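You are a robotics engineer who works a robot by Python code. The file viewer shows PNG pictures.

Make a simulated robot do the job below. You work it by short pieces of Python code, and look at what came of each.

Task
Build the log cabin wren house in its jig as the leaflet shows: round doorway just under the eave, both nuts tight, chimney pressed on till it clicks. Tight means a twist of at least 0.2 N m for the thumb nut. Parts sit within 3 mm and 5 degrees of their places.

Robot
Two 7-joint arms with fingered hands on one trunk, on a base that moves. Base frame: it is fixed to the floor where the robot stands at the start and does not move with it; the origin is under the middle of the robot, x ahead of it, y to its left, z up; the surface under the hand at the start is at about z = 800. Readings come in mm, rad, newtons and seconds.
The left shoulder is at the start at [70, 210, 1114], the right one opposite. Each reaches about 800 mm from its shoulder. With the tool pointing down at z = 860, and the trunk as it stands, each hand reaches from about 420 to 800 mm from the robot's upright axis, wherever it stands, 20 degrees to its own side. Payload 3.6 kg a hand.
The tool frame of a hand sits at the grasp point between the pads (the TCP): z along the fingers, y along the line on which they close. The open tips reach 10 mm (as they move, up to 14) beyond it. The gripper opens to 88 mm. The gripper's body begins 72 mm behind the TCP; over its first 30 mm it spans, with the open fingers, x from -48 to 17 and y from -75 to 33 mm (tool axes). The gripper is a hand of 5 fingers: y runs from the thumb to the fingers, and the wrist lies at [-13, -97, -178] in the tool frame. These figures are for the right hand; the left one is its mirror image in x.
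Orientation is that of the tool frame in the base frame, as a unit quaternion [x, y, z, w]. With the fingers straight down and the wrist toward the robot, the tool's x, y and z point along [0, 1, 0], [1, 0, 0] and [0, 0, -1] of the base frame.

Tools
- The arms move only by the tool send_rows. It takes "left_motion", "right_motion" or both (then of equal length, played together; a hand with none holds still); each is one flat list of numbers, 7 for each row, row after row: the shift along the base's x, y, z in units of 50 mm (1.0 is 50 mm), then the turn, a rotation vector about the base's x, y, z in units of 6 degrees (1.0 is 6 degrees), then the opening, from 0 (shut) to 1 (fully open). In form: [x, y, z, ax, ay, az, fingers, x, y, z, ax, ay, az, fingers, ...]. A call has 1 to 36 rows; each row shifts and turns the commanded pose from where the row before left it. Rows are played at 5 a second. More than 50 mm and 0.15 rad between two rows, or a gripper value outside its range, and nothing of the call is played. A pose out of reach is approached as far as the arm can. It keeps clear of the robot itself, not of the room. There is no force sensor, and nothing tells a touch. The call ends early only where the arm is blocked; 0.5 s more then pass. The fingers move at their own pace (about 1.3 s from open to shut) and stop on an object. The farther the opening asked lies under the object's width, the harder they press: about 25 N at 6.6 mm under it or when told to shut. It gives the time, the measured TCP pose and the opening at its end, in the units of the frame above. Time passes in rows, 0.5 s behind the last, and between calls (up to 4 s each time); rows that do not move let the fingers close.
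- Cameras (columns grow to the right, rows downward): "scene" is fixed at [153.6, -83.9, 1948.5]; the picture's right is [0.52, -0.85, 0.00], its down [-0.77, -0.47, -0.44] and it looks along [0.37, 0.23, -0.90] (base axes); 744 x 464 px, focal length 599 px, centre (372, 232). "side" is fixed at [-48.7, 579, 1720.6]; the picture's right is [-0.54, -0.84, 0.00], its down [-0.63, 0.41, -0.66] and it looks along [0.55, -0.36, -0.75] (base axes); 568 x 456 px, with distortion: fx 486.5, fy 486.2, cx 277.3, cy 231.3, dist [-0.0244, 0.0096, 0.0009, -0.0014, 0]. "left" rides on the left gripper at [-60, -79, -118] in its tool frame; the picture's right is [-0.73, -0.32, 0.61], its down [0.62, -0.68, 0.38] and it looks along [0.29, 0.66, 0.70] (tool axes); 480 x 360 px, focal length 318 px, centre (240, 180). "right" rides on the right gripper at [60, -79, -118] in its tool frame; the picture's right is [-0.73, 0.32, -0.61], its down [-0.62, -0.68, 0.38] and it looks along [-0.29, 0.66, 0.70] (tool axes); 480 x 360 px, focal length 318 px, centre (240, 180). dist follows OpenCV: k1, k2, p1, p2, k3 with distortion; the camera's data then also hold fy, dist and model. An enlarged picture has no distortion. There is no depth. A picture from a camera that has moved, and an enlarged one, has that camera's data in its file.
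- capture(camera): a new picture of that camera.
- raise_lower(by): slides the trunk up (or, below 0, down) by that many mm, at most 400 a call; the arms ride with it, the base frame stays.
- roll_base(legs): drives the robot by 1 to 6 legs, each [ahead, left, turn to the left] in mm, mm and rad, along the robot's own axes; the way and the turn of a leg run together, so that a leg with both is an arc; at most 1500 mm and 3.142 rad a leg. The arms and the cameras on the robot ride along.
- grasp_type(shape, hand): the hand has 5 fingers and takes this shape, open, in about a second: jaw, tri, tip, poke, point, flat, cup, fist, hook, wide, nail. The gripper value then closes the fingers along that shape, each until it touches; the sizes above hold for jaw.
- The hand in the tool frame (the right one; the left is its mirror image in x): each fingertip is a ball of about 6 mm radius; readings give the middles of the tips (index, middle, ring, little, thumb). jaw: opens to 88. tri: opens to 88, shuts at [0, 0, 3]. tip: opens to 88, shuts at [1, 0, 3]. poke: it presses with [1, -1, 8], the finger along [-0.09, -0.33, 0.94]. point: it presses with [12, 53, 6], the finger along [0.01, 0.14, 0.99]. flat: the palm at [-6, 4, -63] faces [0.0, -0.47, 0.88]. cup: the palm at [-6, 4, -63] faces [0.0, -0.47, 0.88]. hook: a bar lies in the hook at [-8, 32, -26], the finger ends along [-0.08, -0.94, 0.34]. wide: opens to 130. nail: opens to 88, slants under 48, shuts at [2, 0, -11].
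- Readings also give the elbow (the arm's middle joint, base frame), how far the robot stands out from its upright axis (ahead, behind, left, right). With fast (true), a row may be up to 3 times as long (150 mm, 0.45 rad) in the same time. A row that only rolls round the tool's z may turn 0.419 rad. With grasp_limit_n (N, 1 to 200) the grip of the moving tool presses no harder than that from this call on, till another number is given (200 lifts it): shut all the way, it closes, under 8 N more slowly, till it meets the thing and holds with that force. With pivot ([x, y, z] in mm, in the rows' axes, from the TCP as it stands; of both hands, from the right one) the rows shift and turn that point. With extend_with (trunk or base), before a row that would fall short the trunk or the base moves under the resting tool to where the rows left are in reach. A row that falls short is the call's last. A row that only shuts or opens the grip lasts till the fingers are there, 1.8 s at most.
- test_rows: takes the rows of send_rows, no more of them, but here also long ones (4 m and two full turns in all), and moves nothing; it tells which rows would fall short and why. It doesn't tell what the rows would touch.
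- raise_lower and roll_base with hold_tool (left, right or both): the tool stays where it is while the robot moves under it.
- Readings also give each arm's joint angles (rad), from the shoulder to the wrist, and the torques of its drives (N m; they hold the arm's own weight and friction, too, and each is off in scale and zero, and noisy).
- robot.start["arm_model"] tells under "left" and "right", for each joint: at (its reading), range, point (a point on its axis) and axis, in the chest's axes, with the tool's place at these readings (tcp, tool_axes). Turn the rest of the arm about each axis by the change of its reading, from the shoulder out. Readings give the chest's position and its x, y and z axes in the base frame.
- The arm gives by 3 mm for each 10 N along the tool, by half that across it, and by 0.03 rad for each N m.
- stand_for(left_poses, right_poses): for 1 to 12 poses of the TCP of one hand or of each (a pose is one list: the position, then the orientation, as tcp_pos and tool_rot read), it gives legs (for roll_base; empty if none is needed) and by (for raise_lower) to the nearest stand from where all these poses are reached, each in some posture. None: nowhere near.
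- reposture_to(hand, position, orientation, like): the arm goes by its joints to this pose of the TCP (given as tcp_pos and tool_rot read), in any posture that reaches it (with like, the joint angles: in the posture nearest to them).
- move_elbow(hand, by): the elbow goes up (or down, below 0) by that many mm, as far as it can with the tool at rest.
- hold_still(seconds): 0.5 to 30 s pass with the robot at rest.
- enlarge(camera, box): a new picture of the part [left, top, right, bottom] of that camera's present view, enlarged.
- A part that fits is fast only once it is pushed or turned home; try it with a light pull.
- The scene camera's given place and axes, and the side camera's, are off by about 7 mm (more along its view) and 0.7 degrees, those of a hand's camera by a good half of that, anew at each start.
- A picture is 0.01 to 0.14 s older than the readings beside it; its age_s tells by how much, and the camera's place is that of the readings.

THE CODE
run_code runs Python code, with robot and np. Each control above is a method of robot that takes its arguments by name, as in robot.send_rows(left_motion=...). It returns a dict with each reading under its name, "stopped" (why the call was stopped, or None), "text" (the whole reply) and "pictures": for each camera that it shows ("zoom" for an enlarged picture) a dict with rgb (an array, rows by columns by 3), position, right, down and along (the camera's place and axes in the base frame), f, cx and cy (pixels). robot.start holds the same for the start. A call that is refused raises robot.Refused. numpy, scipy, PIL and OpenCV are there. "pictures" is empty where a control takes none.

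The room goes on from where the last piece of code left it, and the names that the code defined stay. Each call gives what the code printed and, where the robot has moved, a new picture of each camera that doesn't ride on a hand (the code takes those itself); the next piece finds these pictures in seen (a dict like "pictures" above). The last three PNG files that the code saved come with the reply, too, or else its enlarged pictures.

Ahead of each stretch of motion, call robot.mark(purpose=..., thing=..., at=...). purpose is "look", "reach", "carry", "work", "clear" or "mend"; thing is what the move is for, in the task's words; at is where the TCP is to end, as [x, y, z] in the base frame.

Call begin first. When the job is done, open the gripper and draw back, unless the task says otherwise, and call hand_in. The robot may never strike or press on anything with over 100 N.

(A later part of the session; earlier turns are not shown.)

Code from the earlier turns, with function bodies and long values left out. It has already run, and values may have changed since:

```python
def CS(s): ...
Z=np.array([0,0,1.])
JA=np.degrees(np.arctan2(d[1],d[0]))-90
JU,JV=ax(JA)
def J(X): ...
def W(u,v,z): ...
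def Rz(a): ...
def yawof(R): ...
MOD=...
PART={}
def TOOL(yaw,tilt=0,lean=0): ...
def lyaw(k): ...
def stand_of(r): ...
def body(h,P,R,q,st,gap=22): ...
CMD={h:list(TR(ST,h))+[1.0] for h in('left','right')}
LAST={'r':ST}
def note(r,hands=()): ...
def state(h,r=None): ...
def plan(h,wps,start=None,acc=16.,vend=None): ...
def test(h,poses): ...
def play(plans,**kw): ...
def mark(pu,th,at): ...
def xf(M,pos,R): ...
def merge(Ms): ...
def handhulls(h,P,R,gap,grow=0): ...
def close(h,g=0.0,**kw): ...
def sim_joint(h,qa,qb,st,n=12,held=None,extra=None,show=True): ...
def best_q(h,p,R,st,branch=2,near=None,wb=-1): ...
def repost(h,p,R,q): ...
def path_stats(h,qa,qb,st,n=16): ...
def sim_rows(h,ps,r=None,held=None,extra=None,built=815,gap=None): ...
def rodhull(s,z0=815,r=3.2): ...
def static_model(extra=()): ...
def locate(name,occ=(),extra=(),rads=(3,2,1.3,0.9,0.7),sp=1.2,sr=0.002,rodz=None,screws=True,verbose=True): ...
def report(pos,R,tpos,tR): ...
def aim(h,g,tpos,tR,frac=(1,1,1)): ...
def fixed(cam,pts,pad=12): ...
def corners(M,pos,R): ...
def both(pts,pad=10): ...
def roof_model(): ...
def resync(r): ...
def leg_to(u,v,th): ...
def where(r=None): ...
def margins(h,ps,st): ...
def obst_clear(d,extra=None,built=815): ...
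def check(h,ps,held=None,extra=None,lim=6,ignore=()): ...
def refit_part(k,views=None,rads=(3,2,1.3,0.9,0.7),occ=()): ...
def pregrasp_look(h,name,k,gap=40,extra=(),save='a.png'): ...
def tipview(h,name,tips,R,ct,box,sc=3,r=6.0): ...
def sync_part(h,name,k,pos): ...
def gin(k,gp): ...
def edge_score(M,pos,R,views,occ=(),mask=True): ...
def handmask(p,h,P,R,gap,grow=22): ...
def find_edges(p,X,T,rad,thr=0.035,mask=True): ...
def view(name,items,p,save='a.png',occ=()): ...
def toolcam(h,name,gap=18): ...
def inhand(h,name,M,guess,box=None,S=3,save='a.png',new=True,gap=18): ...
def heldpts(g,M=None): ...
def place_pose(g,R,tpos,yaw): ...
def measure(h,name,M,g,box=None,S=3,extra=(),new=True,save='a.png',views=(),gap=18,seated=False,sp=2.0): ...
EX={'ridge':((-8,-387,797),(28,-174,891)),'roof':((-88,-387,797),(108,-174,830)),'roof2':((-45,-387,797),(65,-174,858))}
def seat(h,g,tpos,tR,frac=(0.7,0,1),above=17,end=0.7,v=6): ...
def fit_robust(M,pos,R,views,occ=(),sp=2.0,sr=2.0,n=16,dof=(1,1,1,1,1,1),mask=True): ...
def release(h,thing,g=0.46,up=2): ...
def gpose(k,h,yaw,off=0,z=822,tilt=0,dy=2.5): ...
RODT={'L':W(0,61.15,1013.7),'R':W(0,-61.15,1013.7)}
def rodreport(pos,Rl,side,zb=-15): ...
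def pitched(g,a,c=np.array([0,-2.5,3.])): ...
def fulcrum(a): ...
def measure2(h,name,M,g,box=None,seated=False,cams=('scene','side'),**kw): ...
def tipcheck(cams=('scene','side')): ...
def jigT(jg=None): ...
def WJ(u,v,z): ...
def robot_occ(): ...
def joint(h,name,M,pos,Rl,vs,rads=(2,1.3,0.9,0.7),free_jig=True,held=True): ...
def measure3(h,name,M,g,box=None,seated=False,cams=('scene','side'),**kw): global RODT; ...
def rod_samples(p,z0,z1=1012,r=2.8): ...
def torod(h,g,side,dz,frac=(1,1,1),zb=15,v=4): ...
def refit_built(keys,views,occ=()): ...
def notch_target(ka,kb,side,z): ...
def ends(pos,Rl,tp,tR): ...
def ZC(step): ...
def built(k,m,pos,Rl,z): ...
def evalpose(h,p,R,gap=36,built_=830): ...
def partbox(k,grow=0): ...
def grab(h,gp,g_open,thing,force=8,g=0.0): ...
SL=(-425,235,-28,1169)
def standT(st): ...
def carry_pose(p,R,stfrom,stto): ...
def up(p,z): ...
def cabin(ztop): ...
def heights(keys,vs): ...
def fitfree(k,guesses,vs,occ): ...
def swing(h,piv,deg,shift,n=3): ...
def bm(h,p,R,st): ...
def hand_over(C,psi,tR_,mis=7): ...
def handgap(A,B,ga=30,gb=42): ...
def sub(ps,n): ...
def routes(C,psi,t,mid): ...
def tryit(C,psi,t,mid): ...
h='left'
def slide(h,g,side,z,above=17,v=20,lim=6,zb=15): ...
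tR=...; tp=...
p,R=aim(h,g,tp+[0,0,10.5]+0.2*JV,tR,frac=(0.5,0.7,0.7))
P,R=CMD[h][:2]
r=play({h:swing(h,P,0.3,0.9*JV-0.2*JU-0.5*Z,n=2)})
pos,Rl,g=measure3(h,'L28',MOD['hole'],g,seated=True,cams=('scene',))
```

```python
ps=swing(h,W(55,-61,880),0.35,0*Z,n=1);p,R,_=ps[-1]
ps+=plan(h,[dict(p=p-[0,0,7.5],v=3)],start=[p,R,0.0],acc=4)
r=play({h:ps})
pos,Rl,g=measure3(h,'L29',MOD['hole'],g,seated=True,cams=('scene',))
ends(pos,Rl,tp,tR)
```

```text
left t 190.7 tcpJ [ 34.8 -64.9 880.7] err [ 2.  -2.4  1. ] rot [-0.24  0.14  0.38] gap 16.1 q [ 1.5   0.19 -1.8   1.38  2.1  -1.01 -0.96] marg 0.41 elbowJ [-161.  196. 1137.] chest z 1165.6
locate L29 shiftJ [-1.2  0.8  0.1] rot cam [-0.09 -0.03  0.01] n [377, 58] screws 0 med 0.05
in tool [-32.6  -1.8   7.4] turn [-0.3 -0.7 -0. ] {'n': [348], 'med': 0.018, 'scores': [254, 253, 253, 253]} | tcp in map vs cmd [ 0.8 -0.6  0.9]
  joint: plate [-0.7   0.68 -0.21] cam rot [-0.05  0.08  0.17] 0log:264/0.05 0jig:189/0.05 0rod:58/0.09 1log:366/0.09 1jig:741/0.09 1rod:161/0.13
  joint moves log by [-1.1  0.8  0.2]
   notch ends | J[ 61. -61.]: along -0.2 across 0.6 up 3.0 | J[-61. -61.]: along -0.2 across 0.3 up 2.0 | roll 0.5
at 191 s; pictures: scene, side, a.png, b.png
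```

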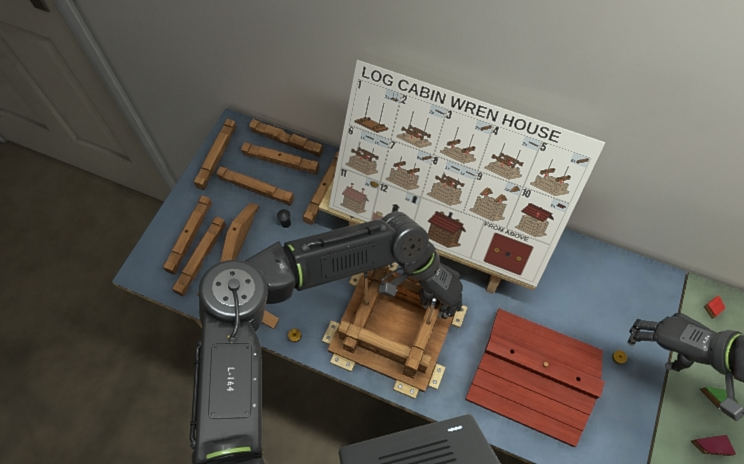

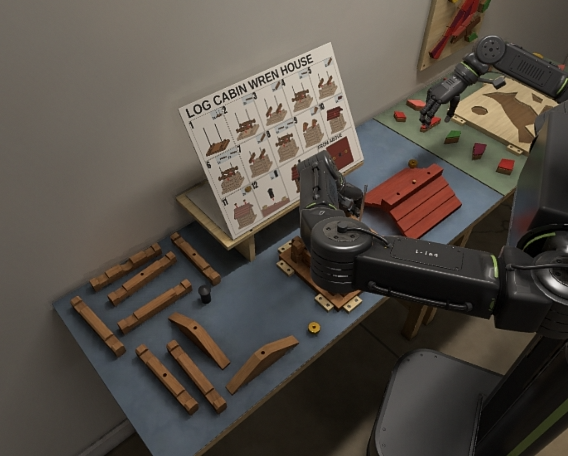

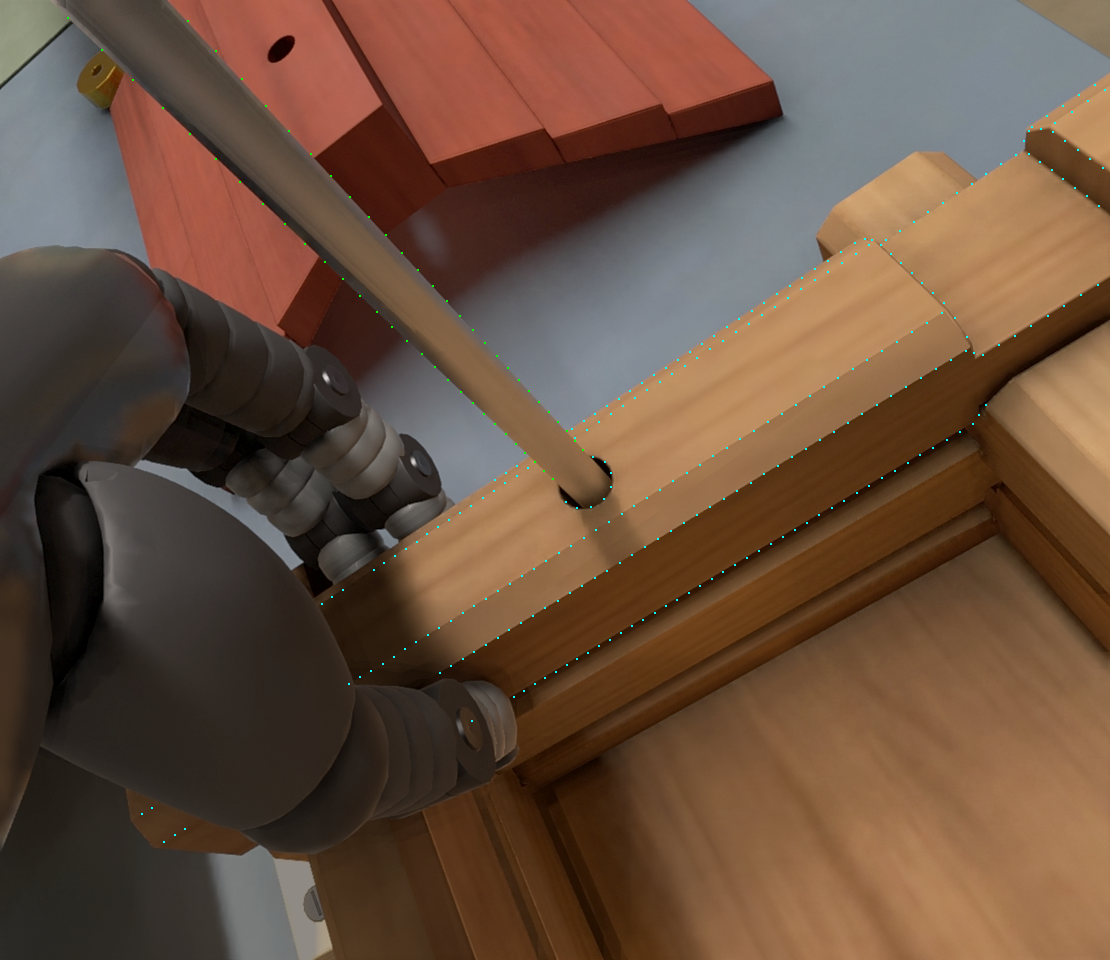

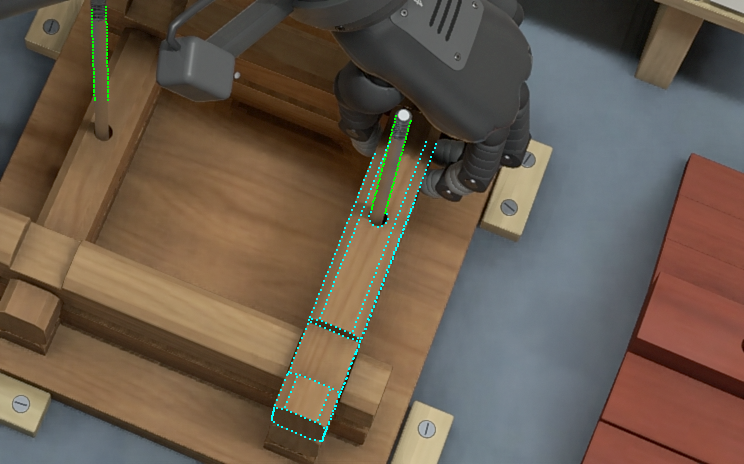

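```python
P,R=CMD[h][:2]
mark('clear','drilled side log',up(P,1075))
r=play({h:[(P-[0,0,2],R,0.0),(P-[0,0,2],R,0.44)]})
built('L','hole',pos,Rl,ZC(5))
P,R=CMD[h][:2]
ps=plan(h,[dict(p=up(P+4*JU,960),v=35,b=20),dict(p=up(P+6*JU,1062),b=25),dict(p=W(10,40,1085),R=TOOL(-65,8))])
st=stand_of(LAST['r'])
if check(h,ps,extra=EX,lim=10):
    r=play({h:ps})
    leg=leg_to(*SL[:3]);print(leg)
    # sweep of both arms during the drive
    x0=np.array([-397,-180,25.3]);
    for f in np.linspace(0,1,6):
        a_=leg[2]*f;V=np.eye(2)*f if abs(a_)<1e-6 else np.array([[np.sin(a_),-(1-np.cos(a_))],[1-np.cos(a_),np.sin(a_)]])/leg[2]
        d_=Rz(st[2])[:2,:2]@V@np.array(leg[:2]);s2=(st[0]+d_[0],st[1]+d_[1],st[2]+np.degrees(a_),st[3]);o=[]
        for hh in('left','right'):
            p_,R_=carry_pose(*CMD[hh][:2],st,s2);c=obst_clear(body(hh,p_,R_,np.array(LAST['r'][hh+'_joint angles']),s2,50),EX);k=min(c,key=lambda k:c[k][0]);o.append((J(p_).round(0),k,c[k]))
        print(J(np.array([s2[0],s2[1],0])).round(0),o)
```

```text
left t 192.5 tcpJ [ 34.8 -65.6 877.6] err [ 1.9 -2.9 -1.1] rot [-0.24  0.14  0.38] gap 38.4 q [ 1.49  0.19 -1.8   1.38  2.1  -1.   -0.96] marg 0.41 elbowJ [-161.  197. 1134.] chest z 1165.6
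11 rows; every row is in reach ; near {'rodL': (35, 'cam'), 'rodR': (18, 'palm')} margin 0.2
left t 195.1 tcpJ [  12.2   37.6 1082.9] err [ 2.2 -2.4 -2.1] rot [0.09 0.03 0.19] gap 38.3 q [ 1.83  0.7  -1.65  1.79  2.2  -0.94 -0.61] marg 0.48 elbowJ [-277.  303. 1227.] chest z 1161.3
[-39.032736484670785, 429.0586601384449, -0.9285227610415818]
[-396. -179.    0.] [(array([  10.,   40., 1085.]), 'rodL', (60, 'thumb')), (array([  70., -420.,  975.]), 'ridge', (90, 'fing'))]
[-433. -101.    0.] [(array([   7.,   39., 1085.]), 'rodL', (61, 'thumb')), (array([ -19., -424.,  975.]), 'ridge', (80, 'fing'))]
[-454.  -18.    0.] [(array([   4.,   39., 1085.]), 'rodL', (61, 'thumb')), (array([-107., -412.,  975.]), 'ridge', (105, 'fing'))]
[-460.   68.    0.] [(array([   0.,   39., 1085.]), 'rodL', (61, 'thumb')), (array([-192., -383.,  975.]), 'roof', (157, 'fing'))]
[-450.  153.    0.] [(array([  -3.,   40., 1085.]), 'rodL', (61, 'thumb')), (array([-270., -339.,  975.]), 'roof', (202, 'fing'))]
[-425.  235.    0.] [(array([  -6.,   41., 1085.]), 'rodL', (61, 'thumb')), (array([-338., -282.,  975.]), 'roof', (254, 'fing'))]
at 195 s; pictures: scene, side
```

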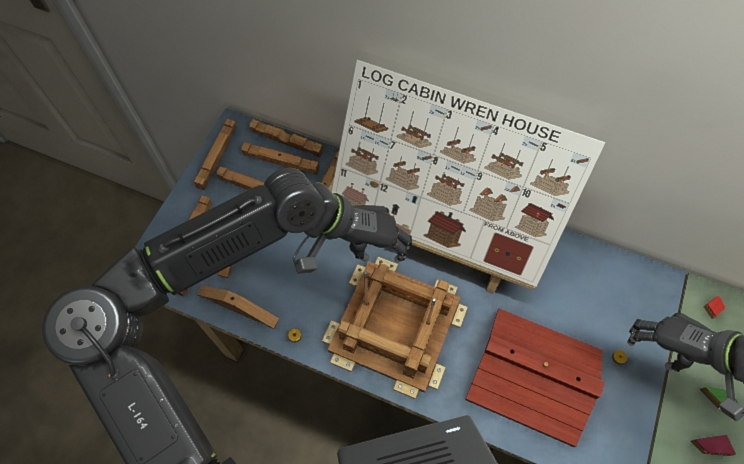

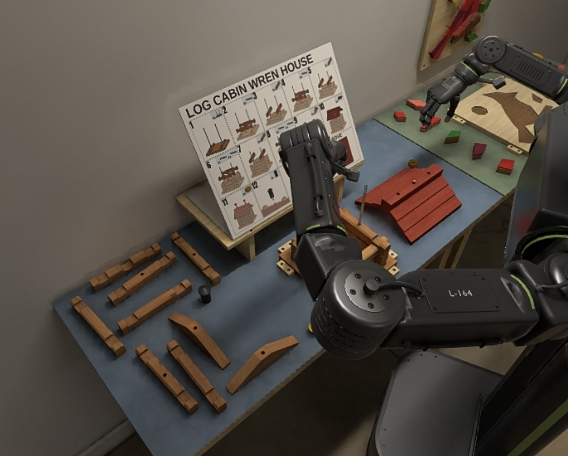

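```python
gF=gpose('F','left',lyaw('F')-90,32,z=817,dy=1.0)
mark('reach','drilled side log',gF[0])
r=note(robot.roll_base(legs=[leg]));print(r['stopped']);resync(r);where(r);state('left');state('right')
vs=cabin(895);heights(['L'],vs)
for k in 'FGBCDAE': refit_part(k,occ=robot_occ())
```

```text
None
base J [-417.  230.    0.] -30.0 chest z 1163.2 [530.0, 267.0, 454.0, 567.0]
left t 197.8 tcpJ [  -5.3   18.5 1082.5] err [0. 0. 0.] rot [0. 0. 0.] gap 38.3 q [ 1.83  0.7  -1.65  1.79  2.21 -0.94 -0.61] marg 0.47 elbowJ [  46.  409. 1225.] chest z 1163.2
right t 197.8 tcpJ [-350.3 -291.4  975.6] err [0. 0. 0.] rot [0. 0. 0.] gap 55.6 q [-0.88  1.02  1.12  2.09  1.86 -1.34 -0.78] marg 0.07 elbowJ [-689. -176. 1064.] chest z 1163.2
   L free fit [  0.1 -61.4 874.9] turn [ 0.37  0.02 -0.11] {'n': [716, 670], 'med': 0.139}
F moved by [0.  0.1 0. ] -0.0 {'n': [719], 'med': 0.104}
G moved by [0.  0.1 0. ] 0.0 {'n': [685], 'med': 0.095}
Traceback (most recent call last):
  File "code154", line 5, in <module>
    for k in 'FGBCDAE': refit_part(k,occ=robot_occ())
                        ~~~~~~~~~~^^^^^^^^^^^^^^^^^^^
  File "code60", line 29, in refit_part
    pos,R,info=fit_model(M,a['pos'],a['R'],views,dof=(1,1,0,0,0,1),rads=rads,occ=occ)
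               ~~~~~~~~~^^^^^^^^^^^^^^^^^^^^^^^^^^^^^^^^^^^^^^^^^^^^^^^^^^^^^^^^^^^^^
  File "code18", line 91, in fit_model
    s=least_squares(res,np.zeros(dof.sum()),loss='cauchy',f_scale=max(0.15,rad*0.25))
  File "code18", line 90, in res
    return np.concatenate(r)
           ~~~~~~~~~~~~~~^^^
ValueError: need at least one array to concatenate
at 198 s; pictures: scene, side, 1248_zoom.png, 1249_zoom.png, 1250_zoom.png
```

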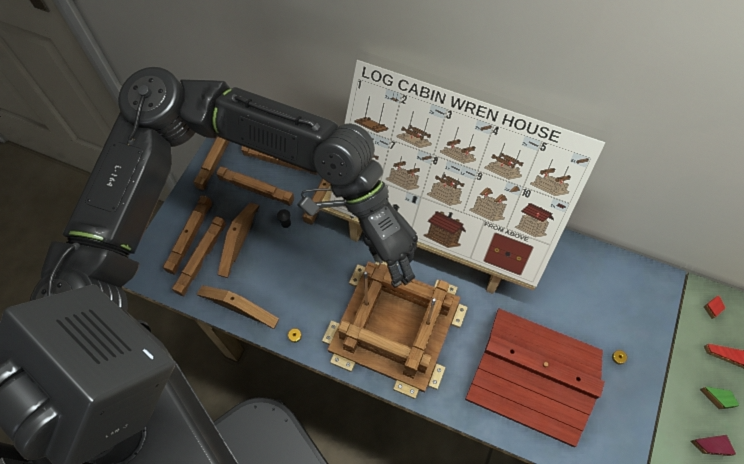

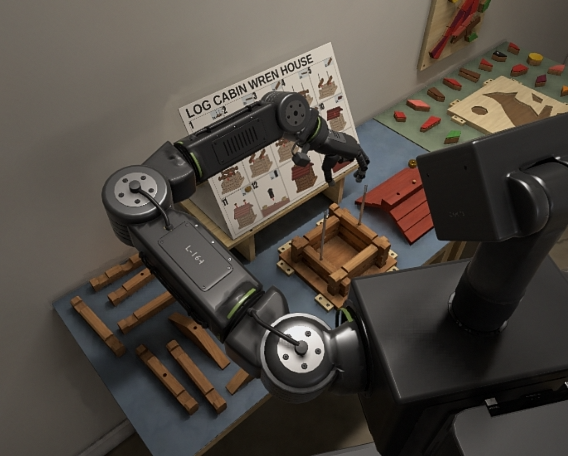

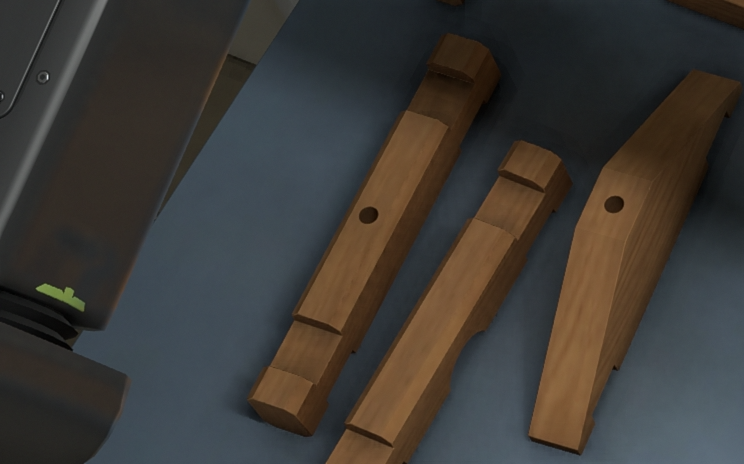

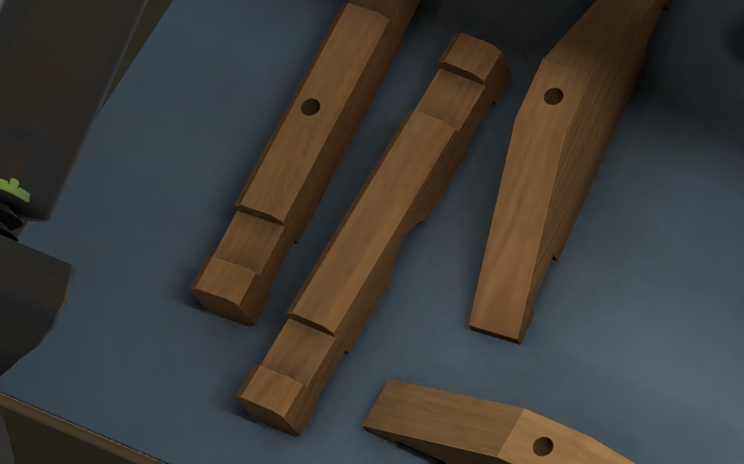

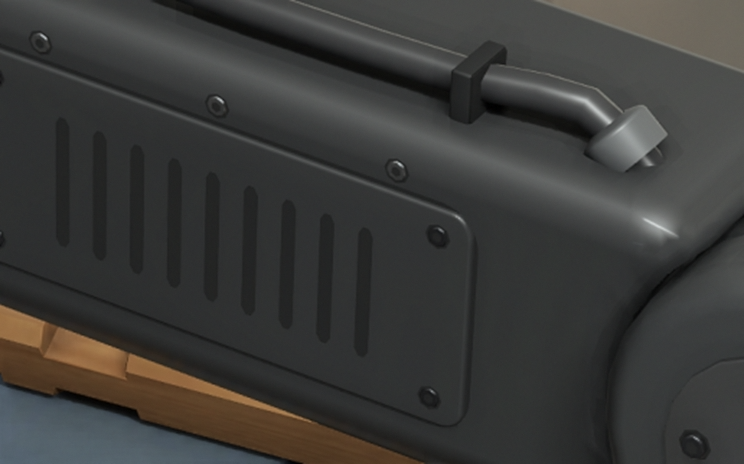

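```python
h='left';st=stand_of(LAST['r'])
ps=plan(h,[dict(p=W(45,260,1030),R=TOOL(-98,4),b=120),dict(p=gF[0]+[0,0,90],R=gF[1],g=0.40,b=40),dict(p=gF[0]+[0,0,35],v=25)])
print(margins(h,ps,st))
if check(h,ps,extra=EX,lim=20):
    r=play({h:ps});posF,RF=pregrasp_look(h,'L30','F',gap=35)
    sync_part(h,'L30','F',posF)
```

```text
0.54/102/j5 0.55/102/j5 0.55/102/j4 0.46/95/j4 0.40/95/j4 0.35/88/j4 0.31/88/j4 0.25/80/j6 0.22/80/j6 0.15/80/j1 0.14/170/j1 0.13/170/j1 0.14/170/j1 0.18/170/j1 0.24/170/j1 0.26/170/j1
16 rows; every row is in reach ; near {} margin 0.3
left t 202.1 tcpJ [ 42.1 473.3 853.4] err [-0.3 -2.1  1.4] rot [-0.11  0.12 -0.21] gap 35.4 q [ 1.75  2.04 -2.1   1.96  2.   -0.98 -1.3 ] marg 0.43 elbowJ [-206.  678. 1129.] chest z 1162.0
F seen off map by [ 3.3 -3.1  0.4] yaw -0.1 {'n': [346], 'med': 0.042} cam in tool [ -58.6  -75.7 -121.2]
tcp in map vs cmd [-2.9  2.9  1.7]
at 202 s; pictures: scene, side, a.png
```

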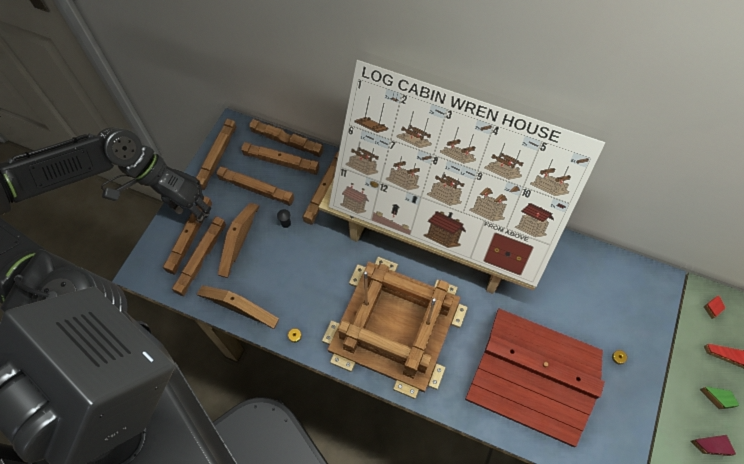

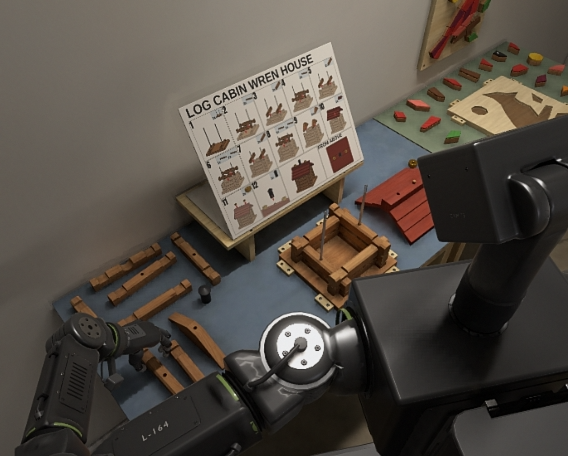

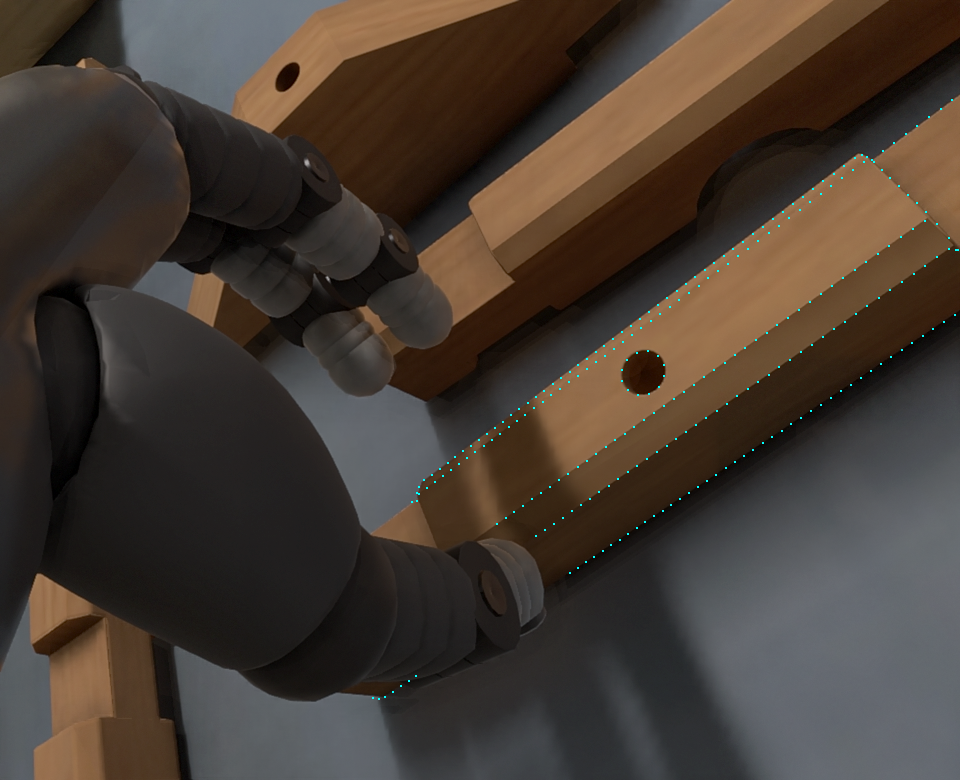

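```python
P,R=CMD[h][:2];p=toolcam(h,'L30',35)
def ontool(p,uv,x):
    d=np.array(p['along'])+np.array(p['right'])*(uv[0]-p['cx'])/p['f']+np.array(p['down'])*(uv[1]-p['cy'])/p['f']
    o=R.T@(p['position']-P);d=R.T@d;return o+d*(x-o[0])/d[0]
print(LAST['r']['left_fingertips'])
for nm,uv,x in(('tip',(422,318),-7),('DIP',(397,242),-14.5),('PIP',(313,172),-15.5),('thumb IP',(492,595),-8.5)): print(nm,ontool(p,uv,x).round(1))
print('G across from tcp at u',[(J(gF[0])[1]-J(PART['G']['pos'])[1]).round(1)])
```

```text
[[-6.4, 23.3, 2.3], [7.3, 23.7, 3.3], [21.1, -5.6, -47.6], [30.9, -7.2, -52.6], [-0.2, -24.7, 2.8]]
tip [-7.  22.4  3.1]
DIP [-14.5  27.  -10.5]
PIP [-15.5  29.9 -31.1]
thumb IP [ -8.5 -33.1 -16.9]
G across from tcp at u [np.float64(48.6)]
at 202 s; pictures: none, as the robot has not moved
```

```python
r=grab(h,gF,0.40,'drilled side log')
g=gin('F',gF);g=inhand(h,'L31',MOD['hole'],g,box=[110,60,480,360])
print(r['left_joint torques'])
P,R=CMD[h][:2]
g_=pitched(g,0)
p,R2=torod(h,g,'L',20)
ps=plan(h,[dict(p=P+[0,0,100],b=50,v=30),dict(p=W(50,270,1040),R=TOOL(-88,0),b=100),dict(p=p+[0,0,22],R=R2,b=18),dict(p=p,v=12)],acc=13)
print(margins(h,ps,st)); print(check(h,ps,held=heldpts(g),extra=EX,lim=12))
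```

```text
left t 205.0 tcpJ [ 44.4 470.3 814.7] err [ 2.  -5.2 -2.3] rot [-0.11  0.12 -0.21] gap 17.0 q [ 1.81  1.98 -2.28  1.89  2.02 -0.88 -1.37] marg 0.28 elbowJ [-189.  678. 1121.] chest z 1163.5
[[-7.1, 15.0, 1.9], [8.4, 15.5, 2.6], [20.6, -6.4, -51.7], [29.6, -7.0, -56.3], [-1.0, -15.4, 3.0]]
in tool [-30.7   0.9   2.7] turn vs guess (tool axes) [0.4 0.9 0. ] {'n': [367], 'med': 0.035, 'scores': [267, 267, 267, 267]}
[0.87, -2.2, 7.49, 0.67, 0.28, 0.17, -0.01]
0.20/170/j3 0.25/170/j3 0.21/170/j1 0.15/170/j1 0.11/170/j1 0.10/170/j1 0.10/170/j1 0.13/80/j1 0.23/80/j6 0.24/80/j6 0.29/88/j4 0.33/88/j4 0.39/95/j4 0.45/95/j4 0.51/102/j4 0.54/102/j4 0.53/102/j4 0.53/102/j4
18 rows; every row is in reach ; near {'rodL': (38, 'fing'), 'rodL_log': (20, 'log')} margin 0.24
True
at 205 s; pictures: scene, side, a.png
```

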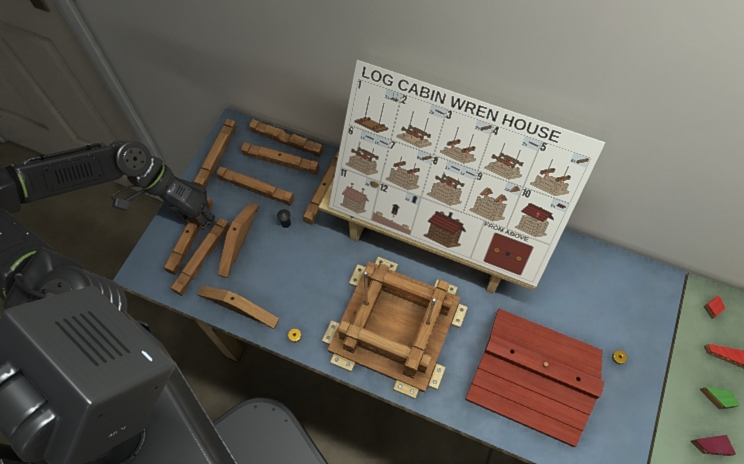

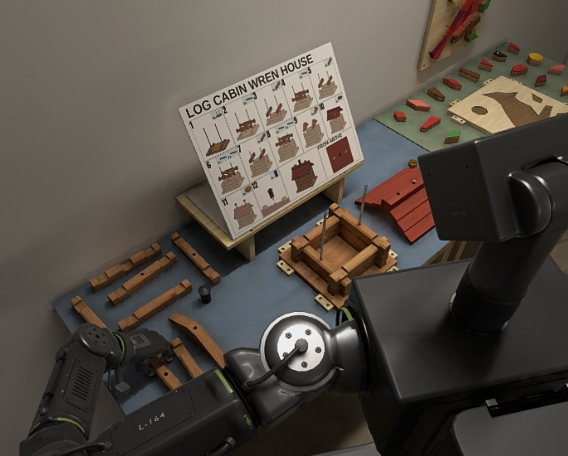

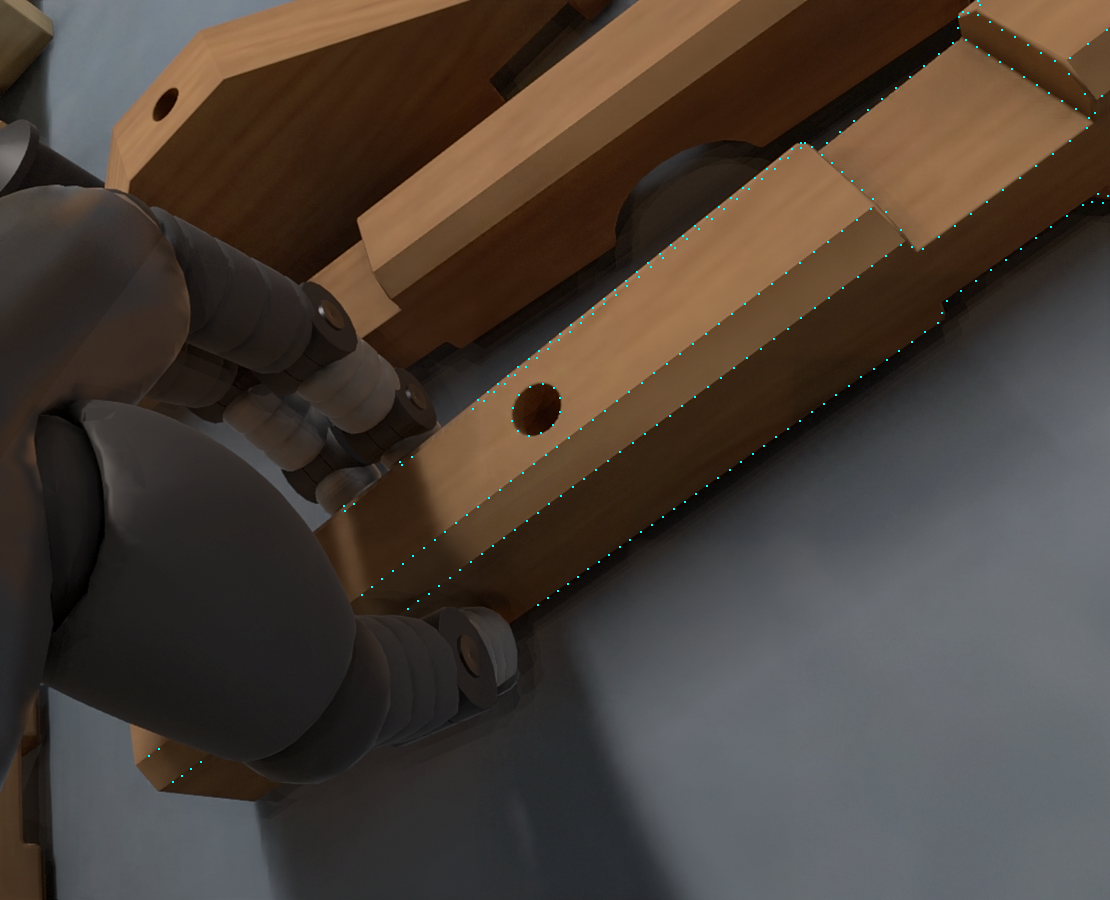

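```python
g=pitched((g[0]+[0,-1.5,0],g[1]),3)
p,R2=torod(h,g,'L',20)
ps=plan(h,[dict(p=P+[0,0,100],b=50,v=30),dict(p=W(50,270,1040),R=TOOL(-88,0),b=100),dict(p=p+[0,0,22],R=R2,b=18),dict(p=p,v=12)],acc=13)
if check(h,ps,held=heldpts(g),extra=EX,lim=12):
    mark('carry','drilled side log',p+[0,0,ZC(5)-15-1013.7-20]);r=play({h:ps})
    pos,Rl,g=measure3(h,'L32',MOD['hole'],g)
    rodreport(pos,Rl,'L')
```

```text
18 rows; every row is in reach ; near {'rodL': (39, 'fing'), 'rodL_log': (20, 'log')} margin 0.24
left t 209.9 tcpJ [  32.7   56.2 1047.9] err [ 2.2 -5.  -3. ] rot [ 0.2  -0.11 -0.18] gap 17.2 q [ 1.84  0.84 -1.7   1.94  1.8  -0.92  0.05] marg 0.49 elbowJ [  41.  443. 1218.] chest z 1160.7
locate L32 shiftJ [-1.2  1.2  1.8] rot cam [-0.14 -0.05  0.05] n [1244, 143] screws 1 med 0.14
in tool [-29.6   0.    6.4] turn [0.5 2.4 0.5] {'n': [382], 'med': 0.035, 'scores': [284, 284, 284, 284]} | tcp in map vs cmd [ 0.1 -4.1 -0.7]
  joint: plate [-0.66  0.67 -0.11] cam rot [-0.09 -0.06  0.1 ] 0log:287/0.04 0jig:614/0.09 0rod:144/0.12 1log:352/0.09 1jig:611/0.11 1rod:104/0.16 2log:401/0.10 2jig:172/0.07 2rod:107/0.08
  joint moves log by [-0.8  0.6 -0.4]
hole mouth off rod tip [ 1.2 -3.8 16.7] hole axis lean u,v (deg) [-2.2 -0.6] yaw -1.0
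at 210 s; pictures: scene, side, a.png, b.png
```

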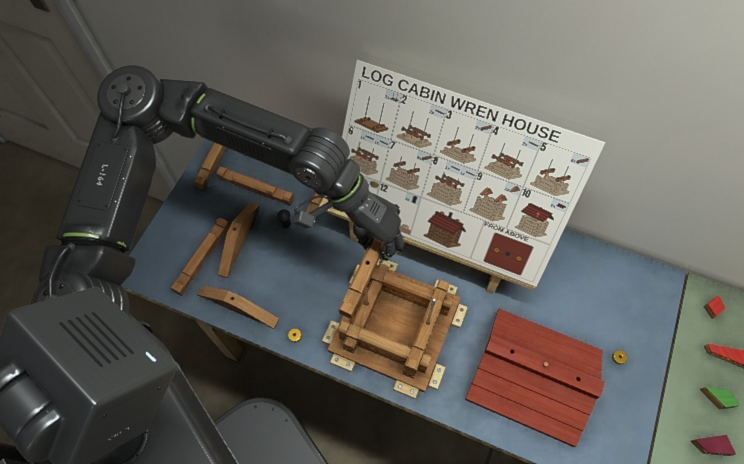

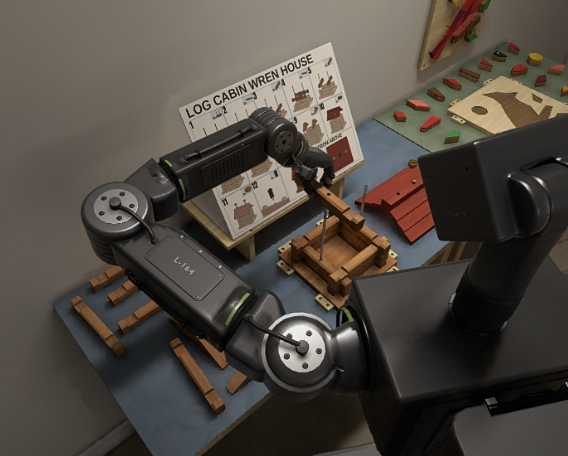

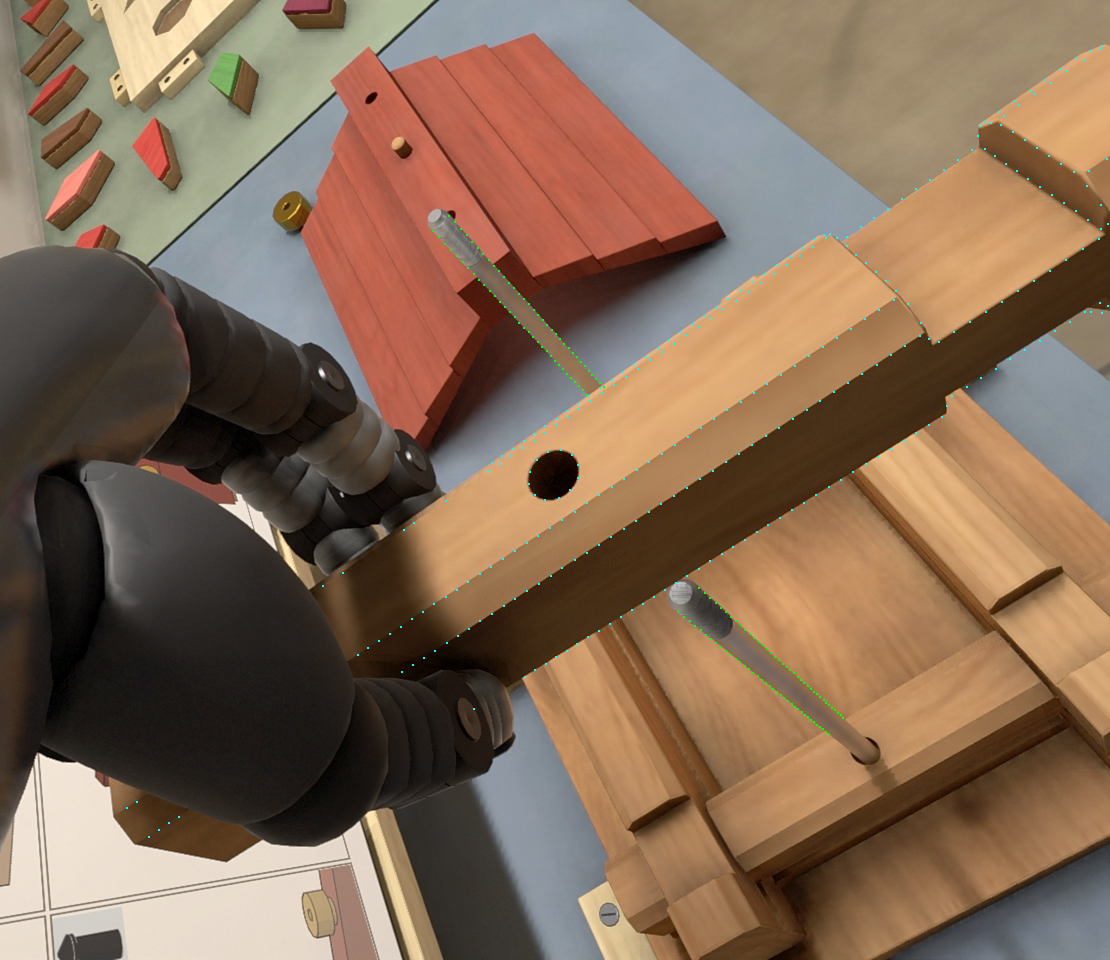

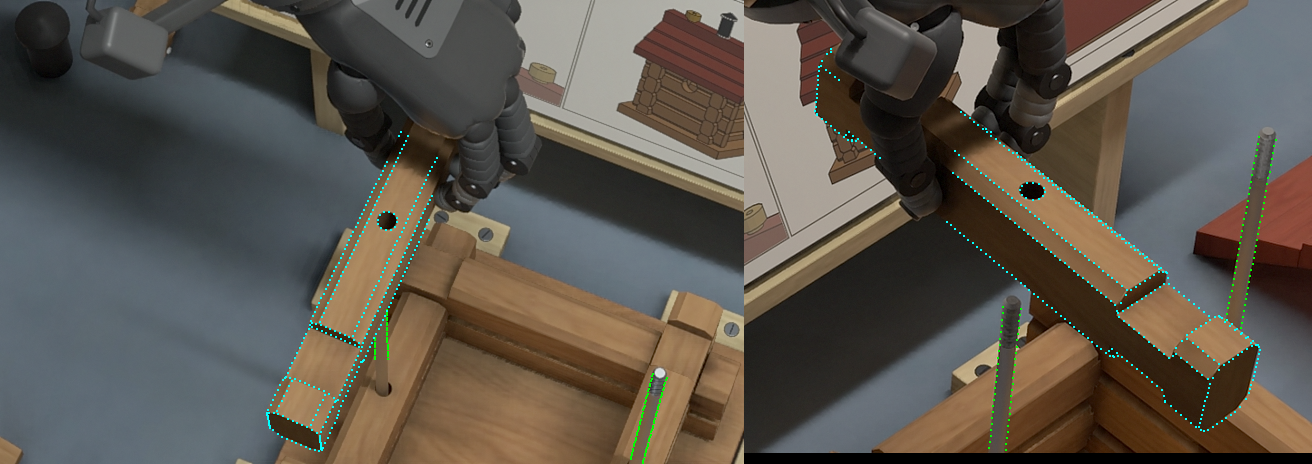

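```python
CNT={'left':33,'right':43}
def nm(h): CNT[h]+=1;return h[0].upper()+str(CNT[h]-1)
def mouth(pos,Rl,side,zb=15):
    a=Rl[:,2]*np.sign(Rl[2,2]);return Rz(JA).T@(pos-zb*a-RODT[side]),np.degrees((Rz(JA).T@a)[:2])
def approach_rod(h,g,side,M,zb=15,frac=(1,0.8,1)):
    p,R=torod(h,g,side,3.5,frac=frac,zb=zb)
    play({h:plan(h,[dict(p=p+[0,0,6],R=R,v=5),dict(p=p,v=4)],acc=5)})
    pos,Rl,g=measure3(h,nm(h),M,g);rodreport(pos,Rl,side,-zb);return pos,Rl,g
def enter_rod(h,g,side,M,zb=15):
    p,R=torod(h,g,side,1.8,frac=(0,0,0),zb=zb)
    play({h:[(p,R,0.0)]+plan(h,[dict(p=p-[0,0,6.3],v=3)],start=[p,R,0.0],acc=5)})
    pos,Rl,g=measure3(h,nm(h),M,g);rodreport(pos,Rl,side,-zb);return pos,Rl,g
pos,Rl,g=approach_rod(h,g,'L',MOD['hole'])
d,ln=mouth(pos,Rl,'L')
if np.hypot(*d[:2])<1.2 and d[2]>1.5: pos,Rl,g=enter_rod(h,g,'L',MOD['hole'])
```

```text
left t 211.4 tcpJ [  32.3   60.1 1036.3] err [ 3.1 -2.2  0.3] rot [ 0.19 -0.09 -0.09] gap 15.6 q [ 1.81  0.87 -1.71  1.96  1.79 -0.89  0.06] marg 0.52 elbowJ [  41.  458. 1210.] chest z 1160.7
locate L33 shiftJ [-1.3  0.9  0.3] rot cam [-0.07 -0.04  0.03] n [1291, 144] screws 1 med 0.15
in tool [-29.9   0.4   6.7] turn [-1.4  0.9 -2. ] {'n': [403], 'med': 0.038, 'scores': [302, 302, 301, 301]} | tcp in map vs cmd [0.1 0.2 1. ]
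  joint: plate [-0.64  0.67 -0.11] cam rot [-0.03 -0.08  0.09] 0log:304/0.05 0jig:637/0.09 0rod:144/0.13 1log:355/0.09 1jig:628/0.11 1rod:116/0.15 2log:402/0.07 2jig:221/0.10 2rod:125/0.11
  joint moves log by [-0.9  0.3 -0.8]
hole mouth off rod tip [-1.   0.1  3.9] hole axis lean u,v (deg) [-0.8  1.1] yaw 1.6
left t 212.6 tcpJ [  33.    60.7 1027.9] err [ 3.3 -2.7 -0.7] rot [ 0.09  0.03 -0.09] gap 15.7 q [ 1.79  0.87 -1.71  1.96  1.78 -0.88  0.05] marg 0.54 elbowJ [  41.  454. 1207.] chest z 1160.7
locate L34 shiftJ [-2.3  0.9  1.1] rot cam [-0.11 -0.   -0.  ] n [1325, 142] screws 1 med 0.14
in tool [-30.1   0.6   5.7] turn [ 1.3 -2.3 -0.2] {'n': [404], 'med': 0.039, 'scores': [300, 298, 296, 294]} | tcp in map vs cmd [ 1.  -1.2  0.5]
  joint: plate [-0.67  0.66 -0.12] cam rot [-0.06 -0.06  0.05] 0log:301/0.04 0jig:667/0.09 0rod:143/0.14 1log:353/0.10 1jig:667/0.12 1rod:113/0.15 2log:401/0.09 2jig:258/0.10 2rod:128/0.09
  joint moves log by [-0.9  0.7 -0.2]
hole mouth off rod tip [-0.5  0.3 -2.6] hole axis lean u,v (deg) [ 1.9 -0.3] yaw 1.4
at 213 s; pictures: scene, side, a.png, b.png
```

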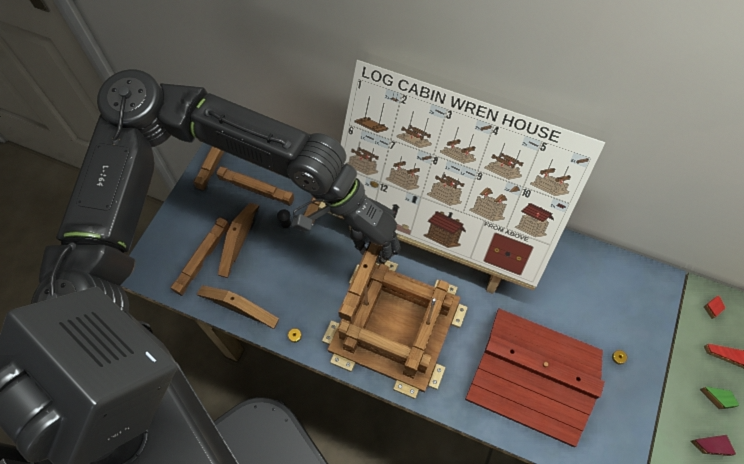

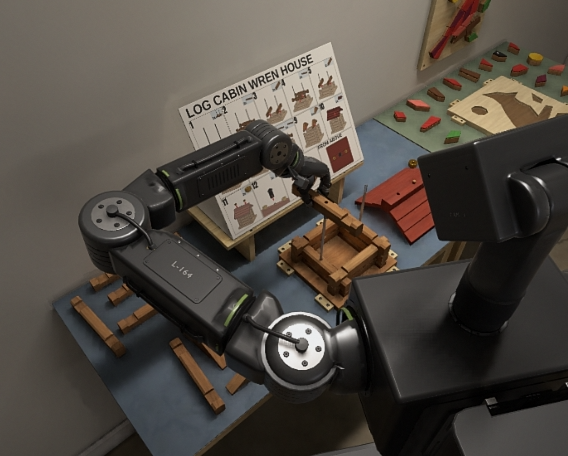

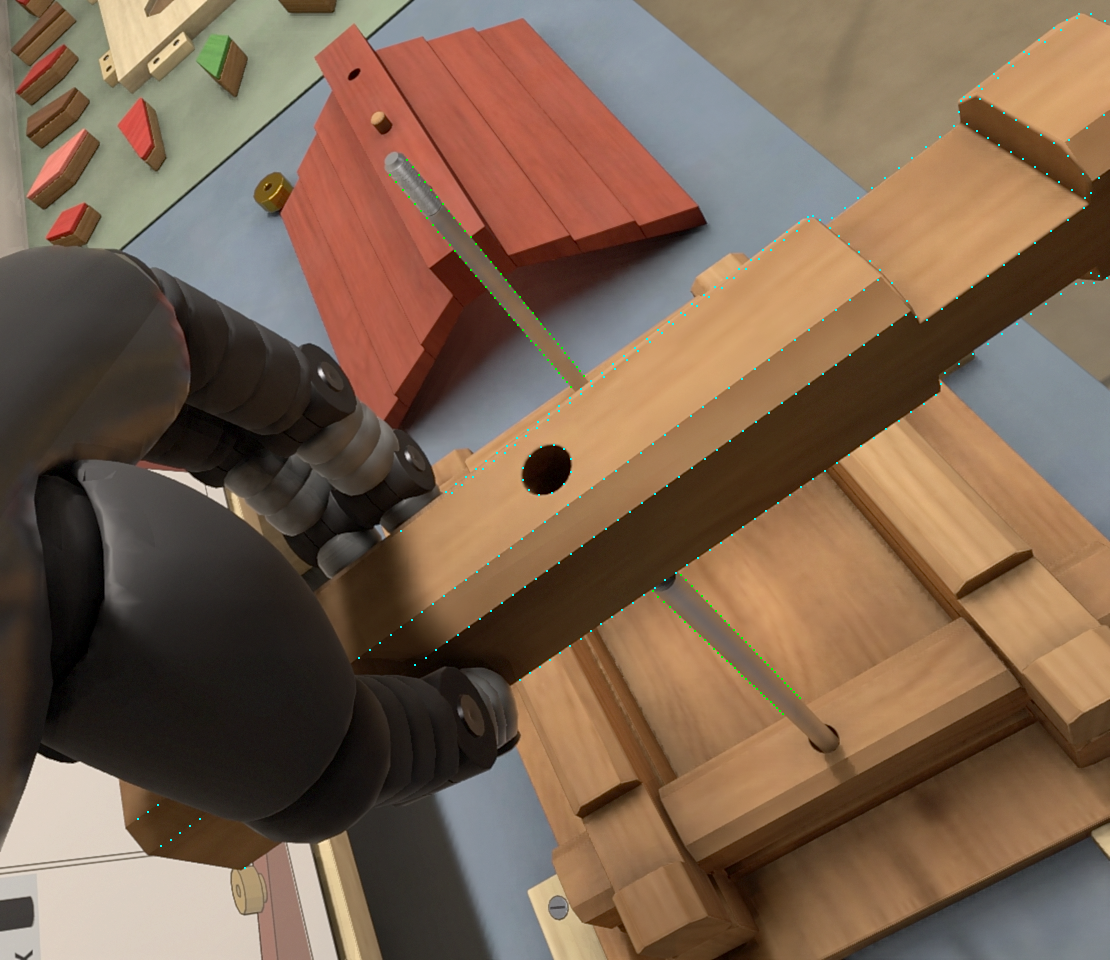

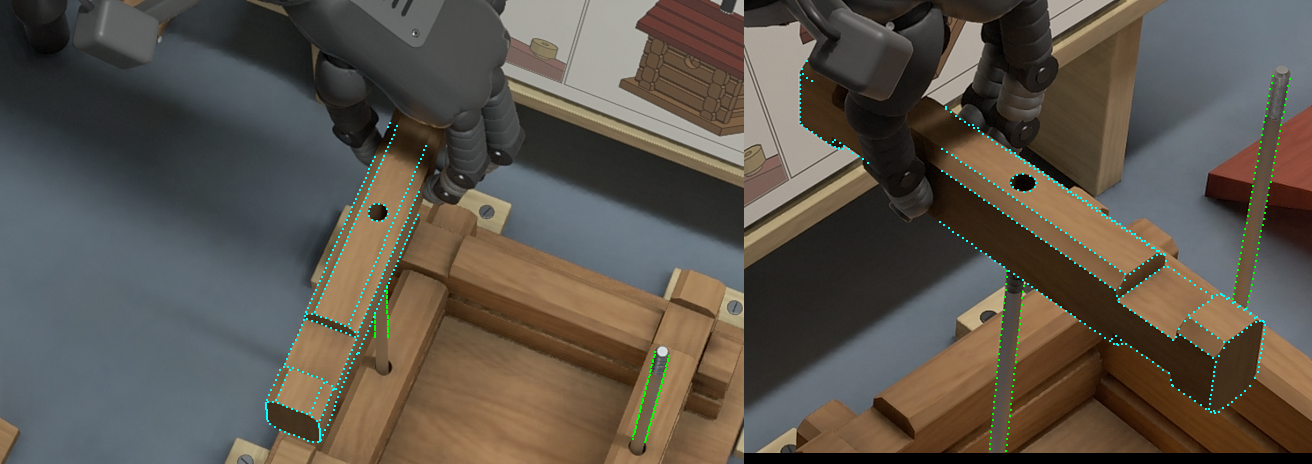

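```python
P,R=CMD[h][:2]
r=play({h:plan(h,[dict(p=P+0.4*JU-0.2*JV-[0,0,5],v=2.5)],acc=4)})
pos,Rl,g=measure3(h,nm(h),MOD['hole'],g);rodreport(pos,Rl,'L')
```

```text
left t 213.6 tcpJ [  33.3   60.1 1022.8] err [ 3.1 -2.9 -1.3] rot [ 0.2  -0.09  0.02] gap 16.5 q [ 1.78  0.86 -1.72  1.96  1.77 -0.87  0.05] marg 0.55 elbowJ [  40.  454. 1203.] chest z 1160.7
locate L35 shiftJ [-1.4  1.3  2.1] rot cam [-0.07  0.05  0.02] n [1390, 143] screws 1 med 0.15
in tool [-29.7   0.1   6. ] turn [-0.7  1.8  0.4] {'n': [403], 'med': 0.038, 'scores': [298, 298, 298, 298]} | tcp in map vs cmd [ 1.2 -1.1 -0.1]
  joint: plate [-0.64  0.67 -0.11] cam rot [-0.03  0.03  0.08] 0log:298/0.03 0jig:683/0.10 0rod:143/0.13 1log:355/0.09 1jig:641/0.11 1rod:110/0.15 2log:396/0.07 2jig:267/0.11 2rod:130/0.10
  joint moves log by [-0.8  0.5 -0.4]
hole mouth off rod tip [ 0.9  0.3 -8.1] hole axis lean u,v (deg) [0.6 0.2] yaw 0.7
at 214 s; pictures: scene, side, a.png, b.png
```

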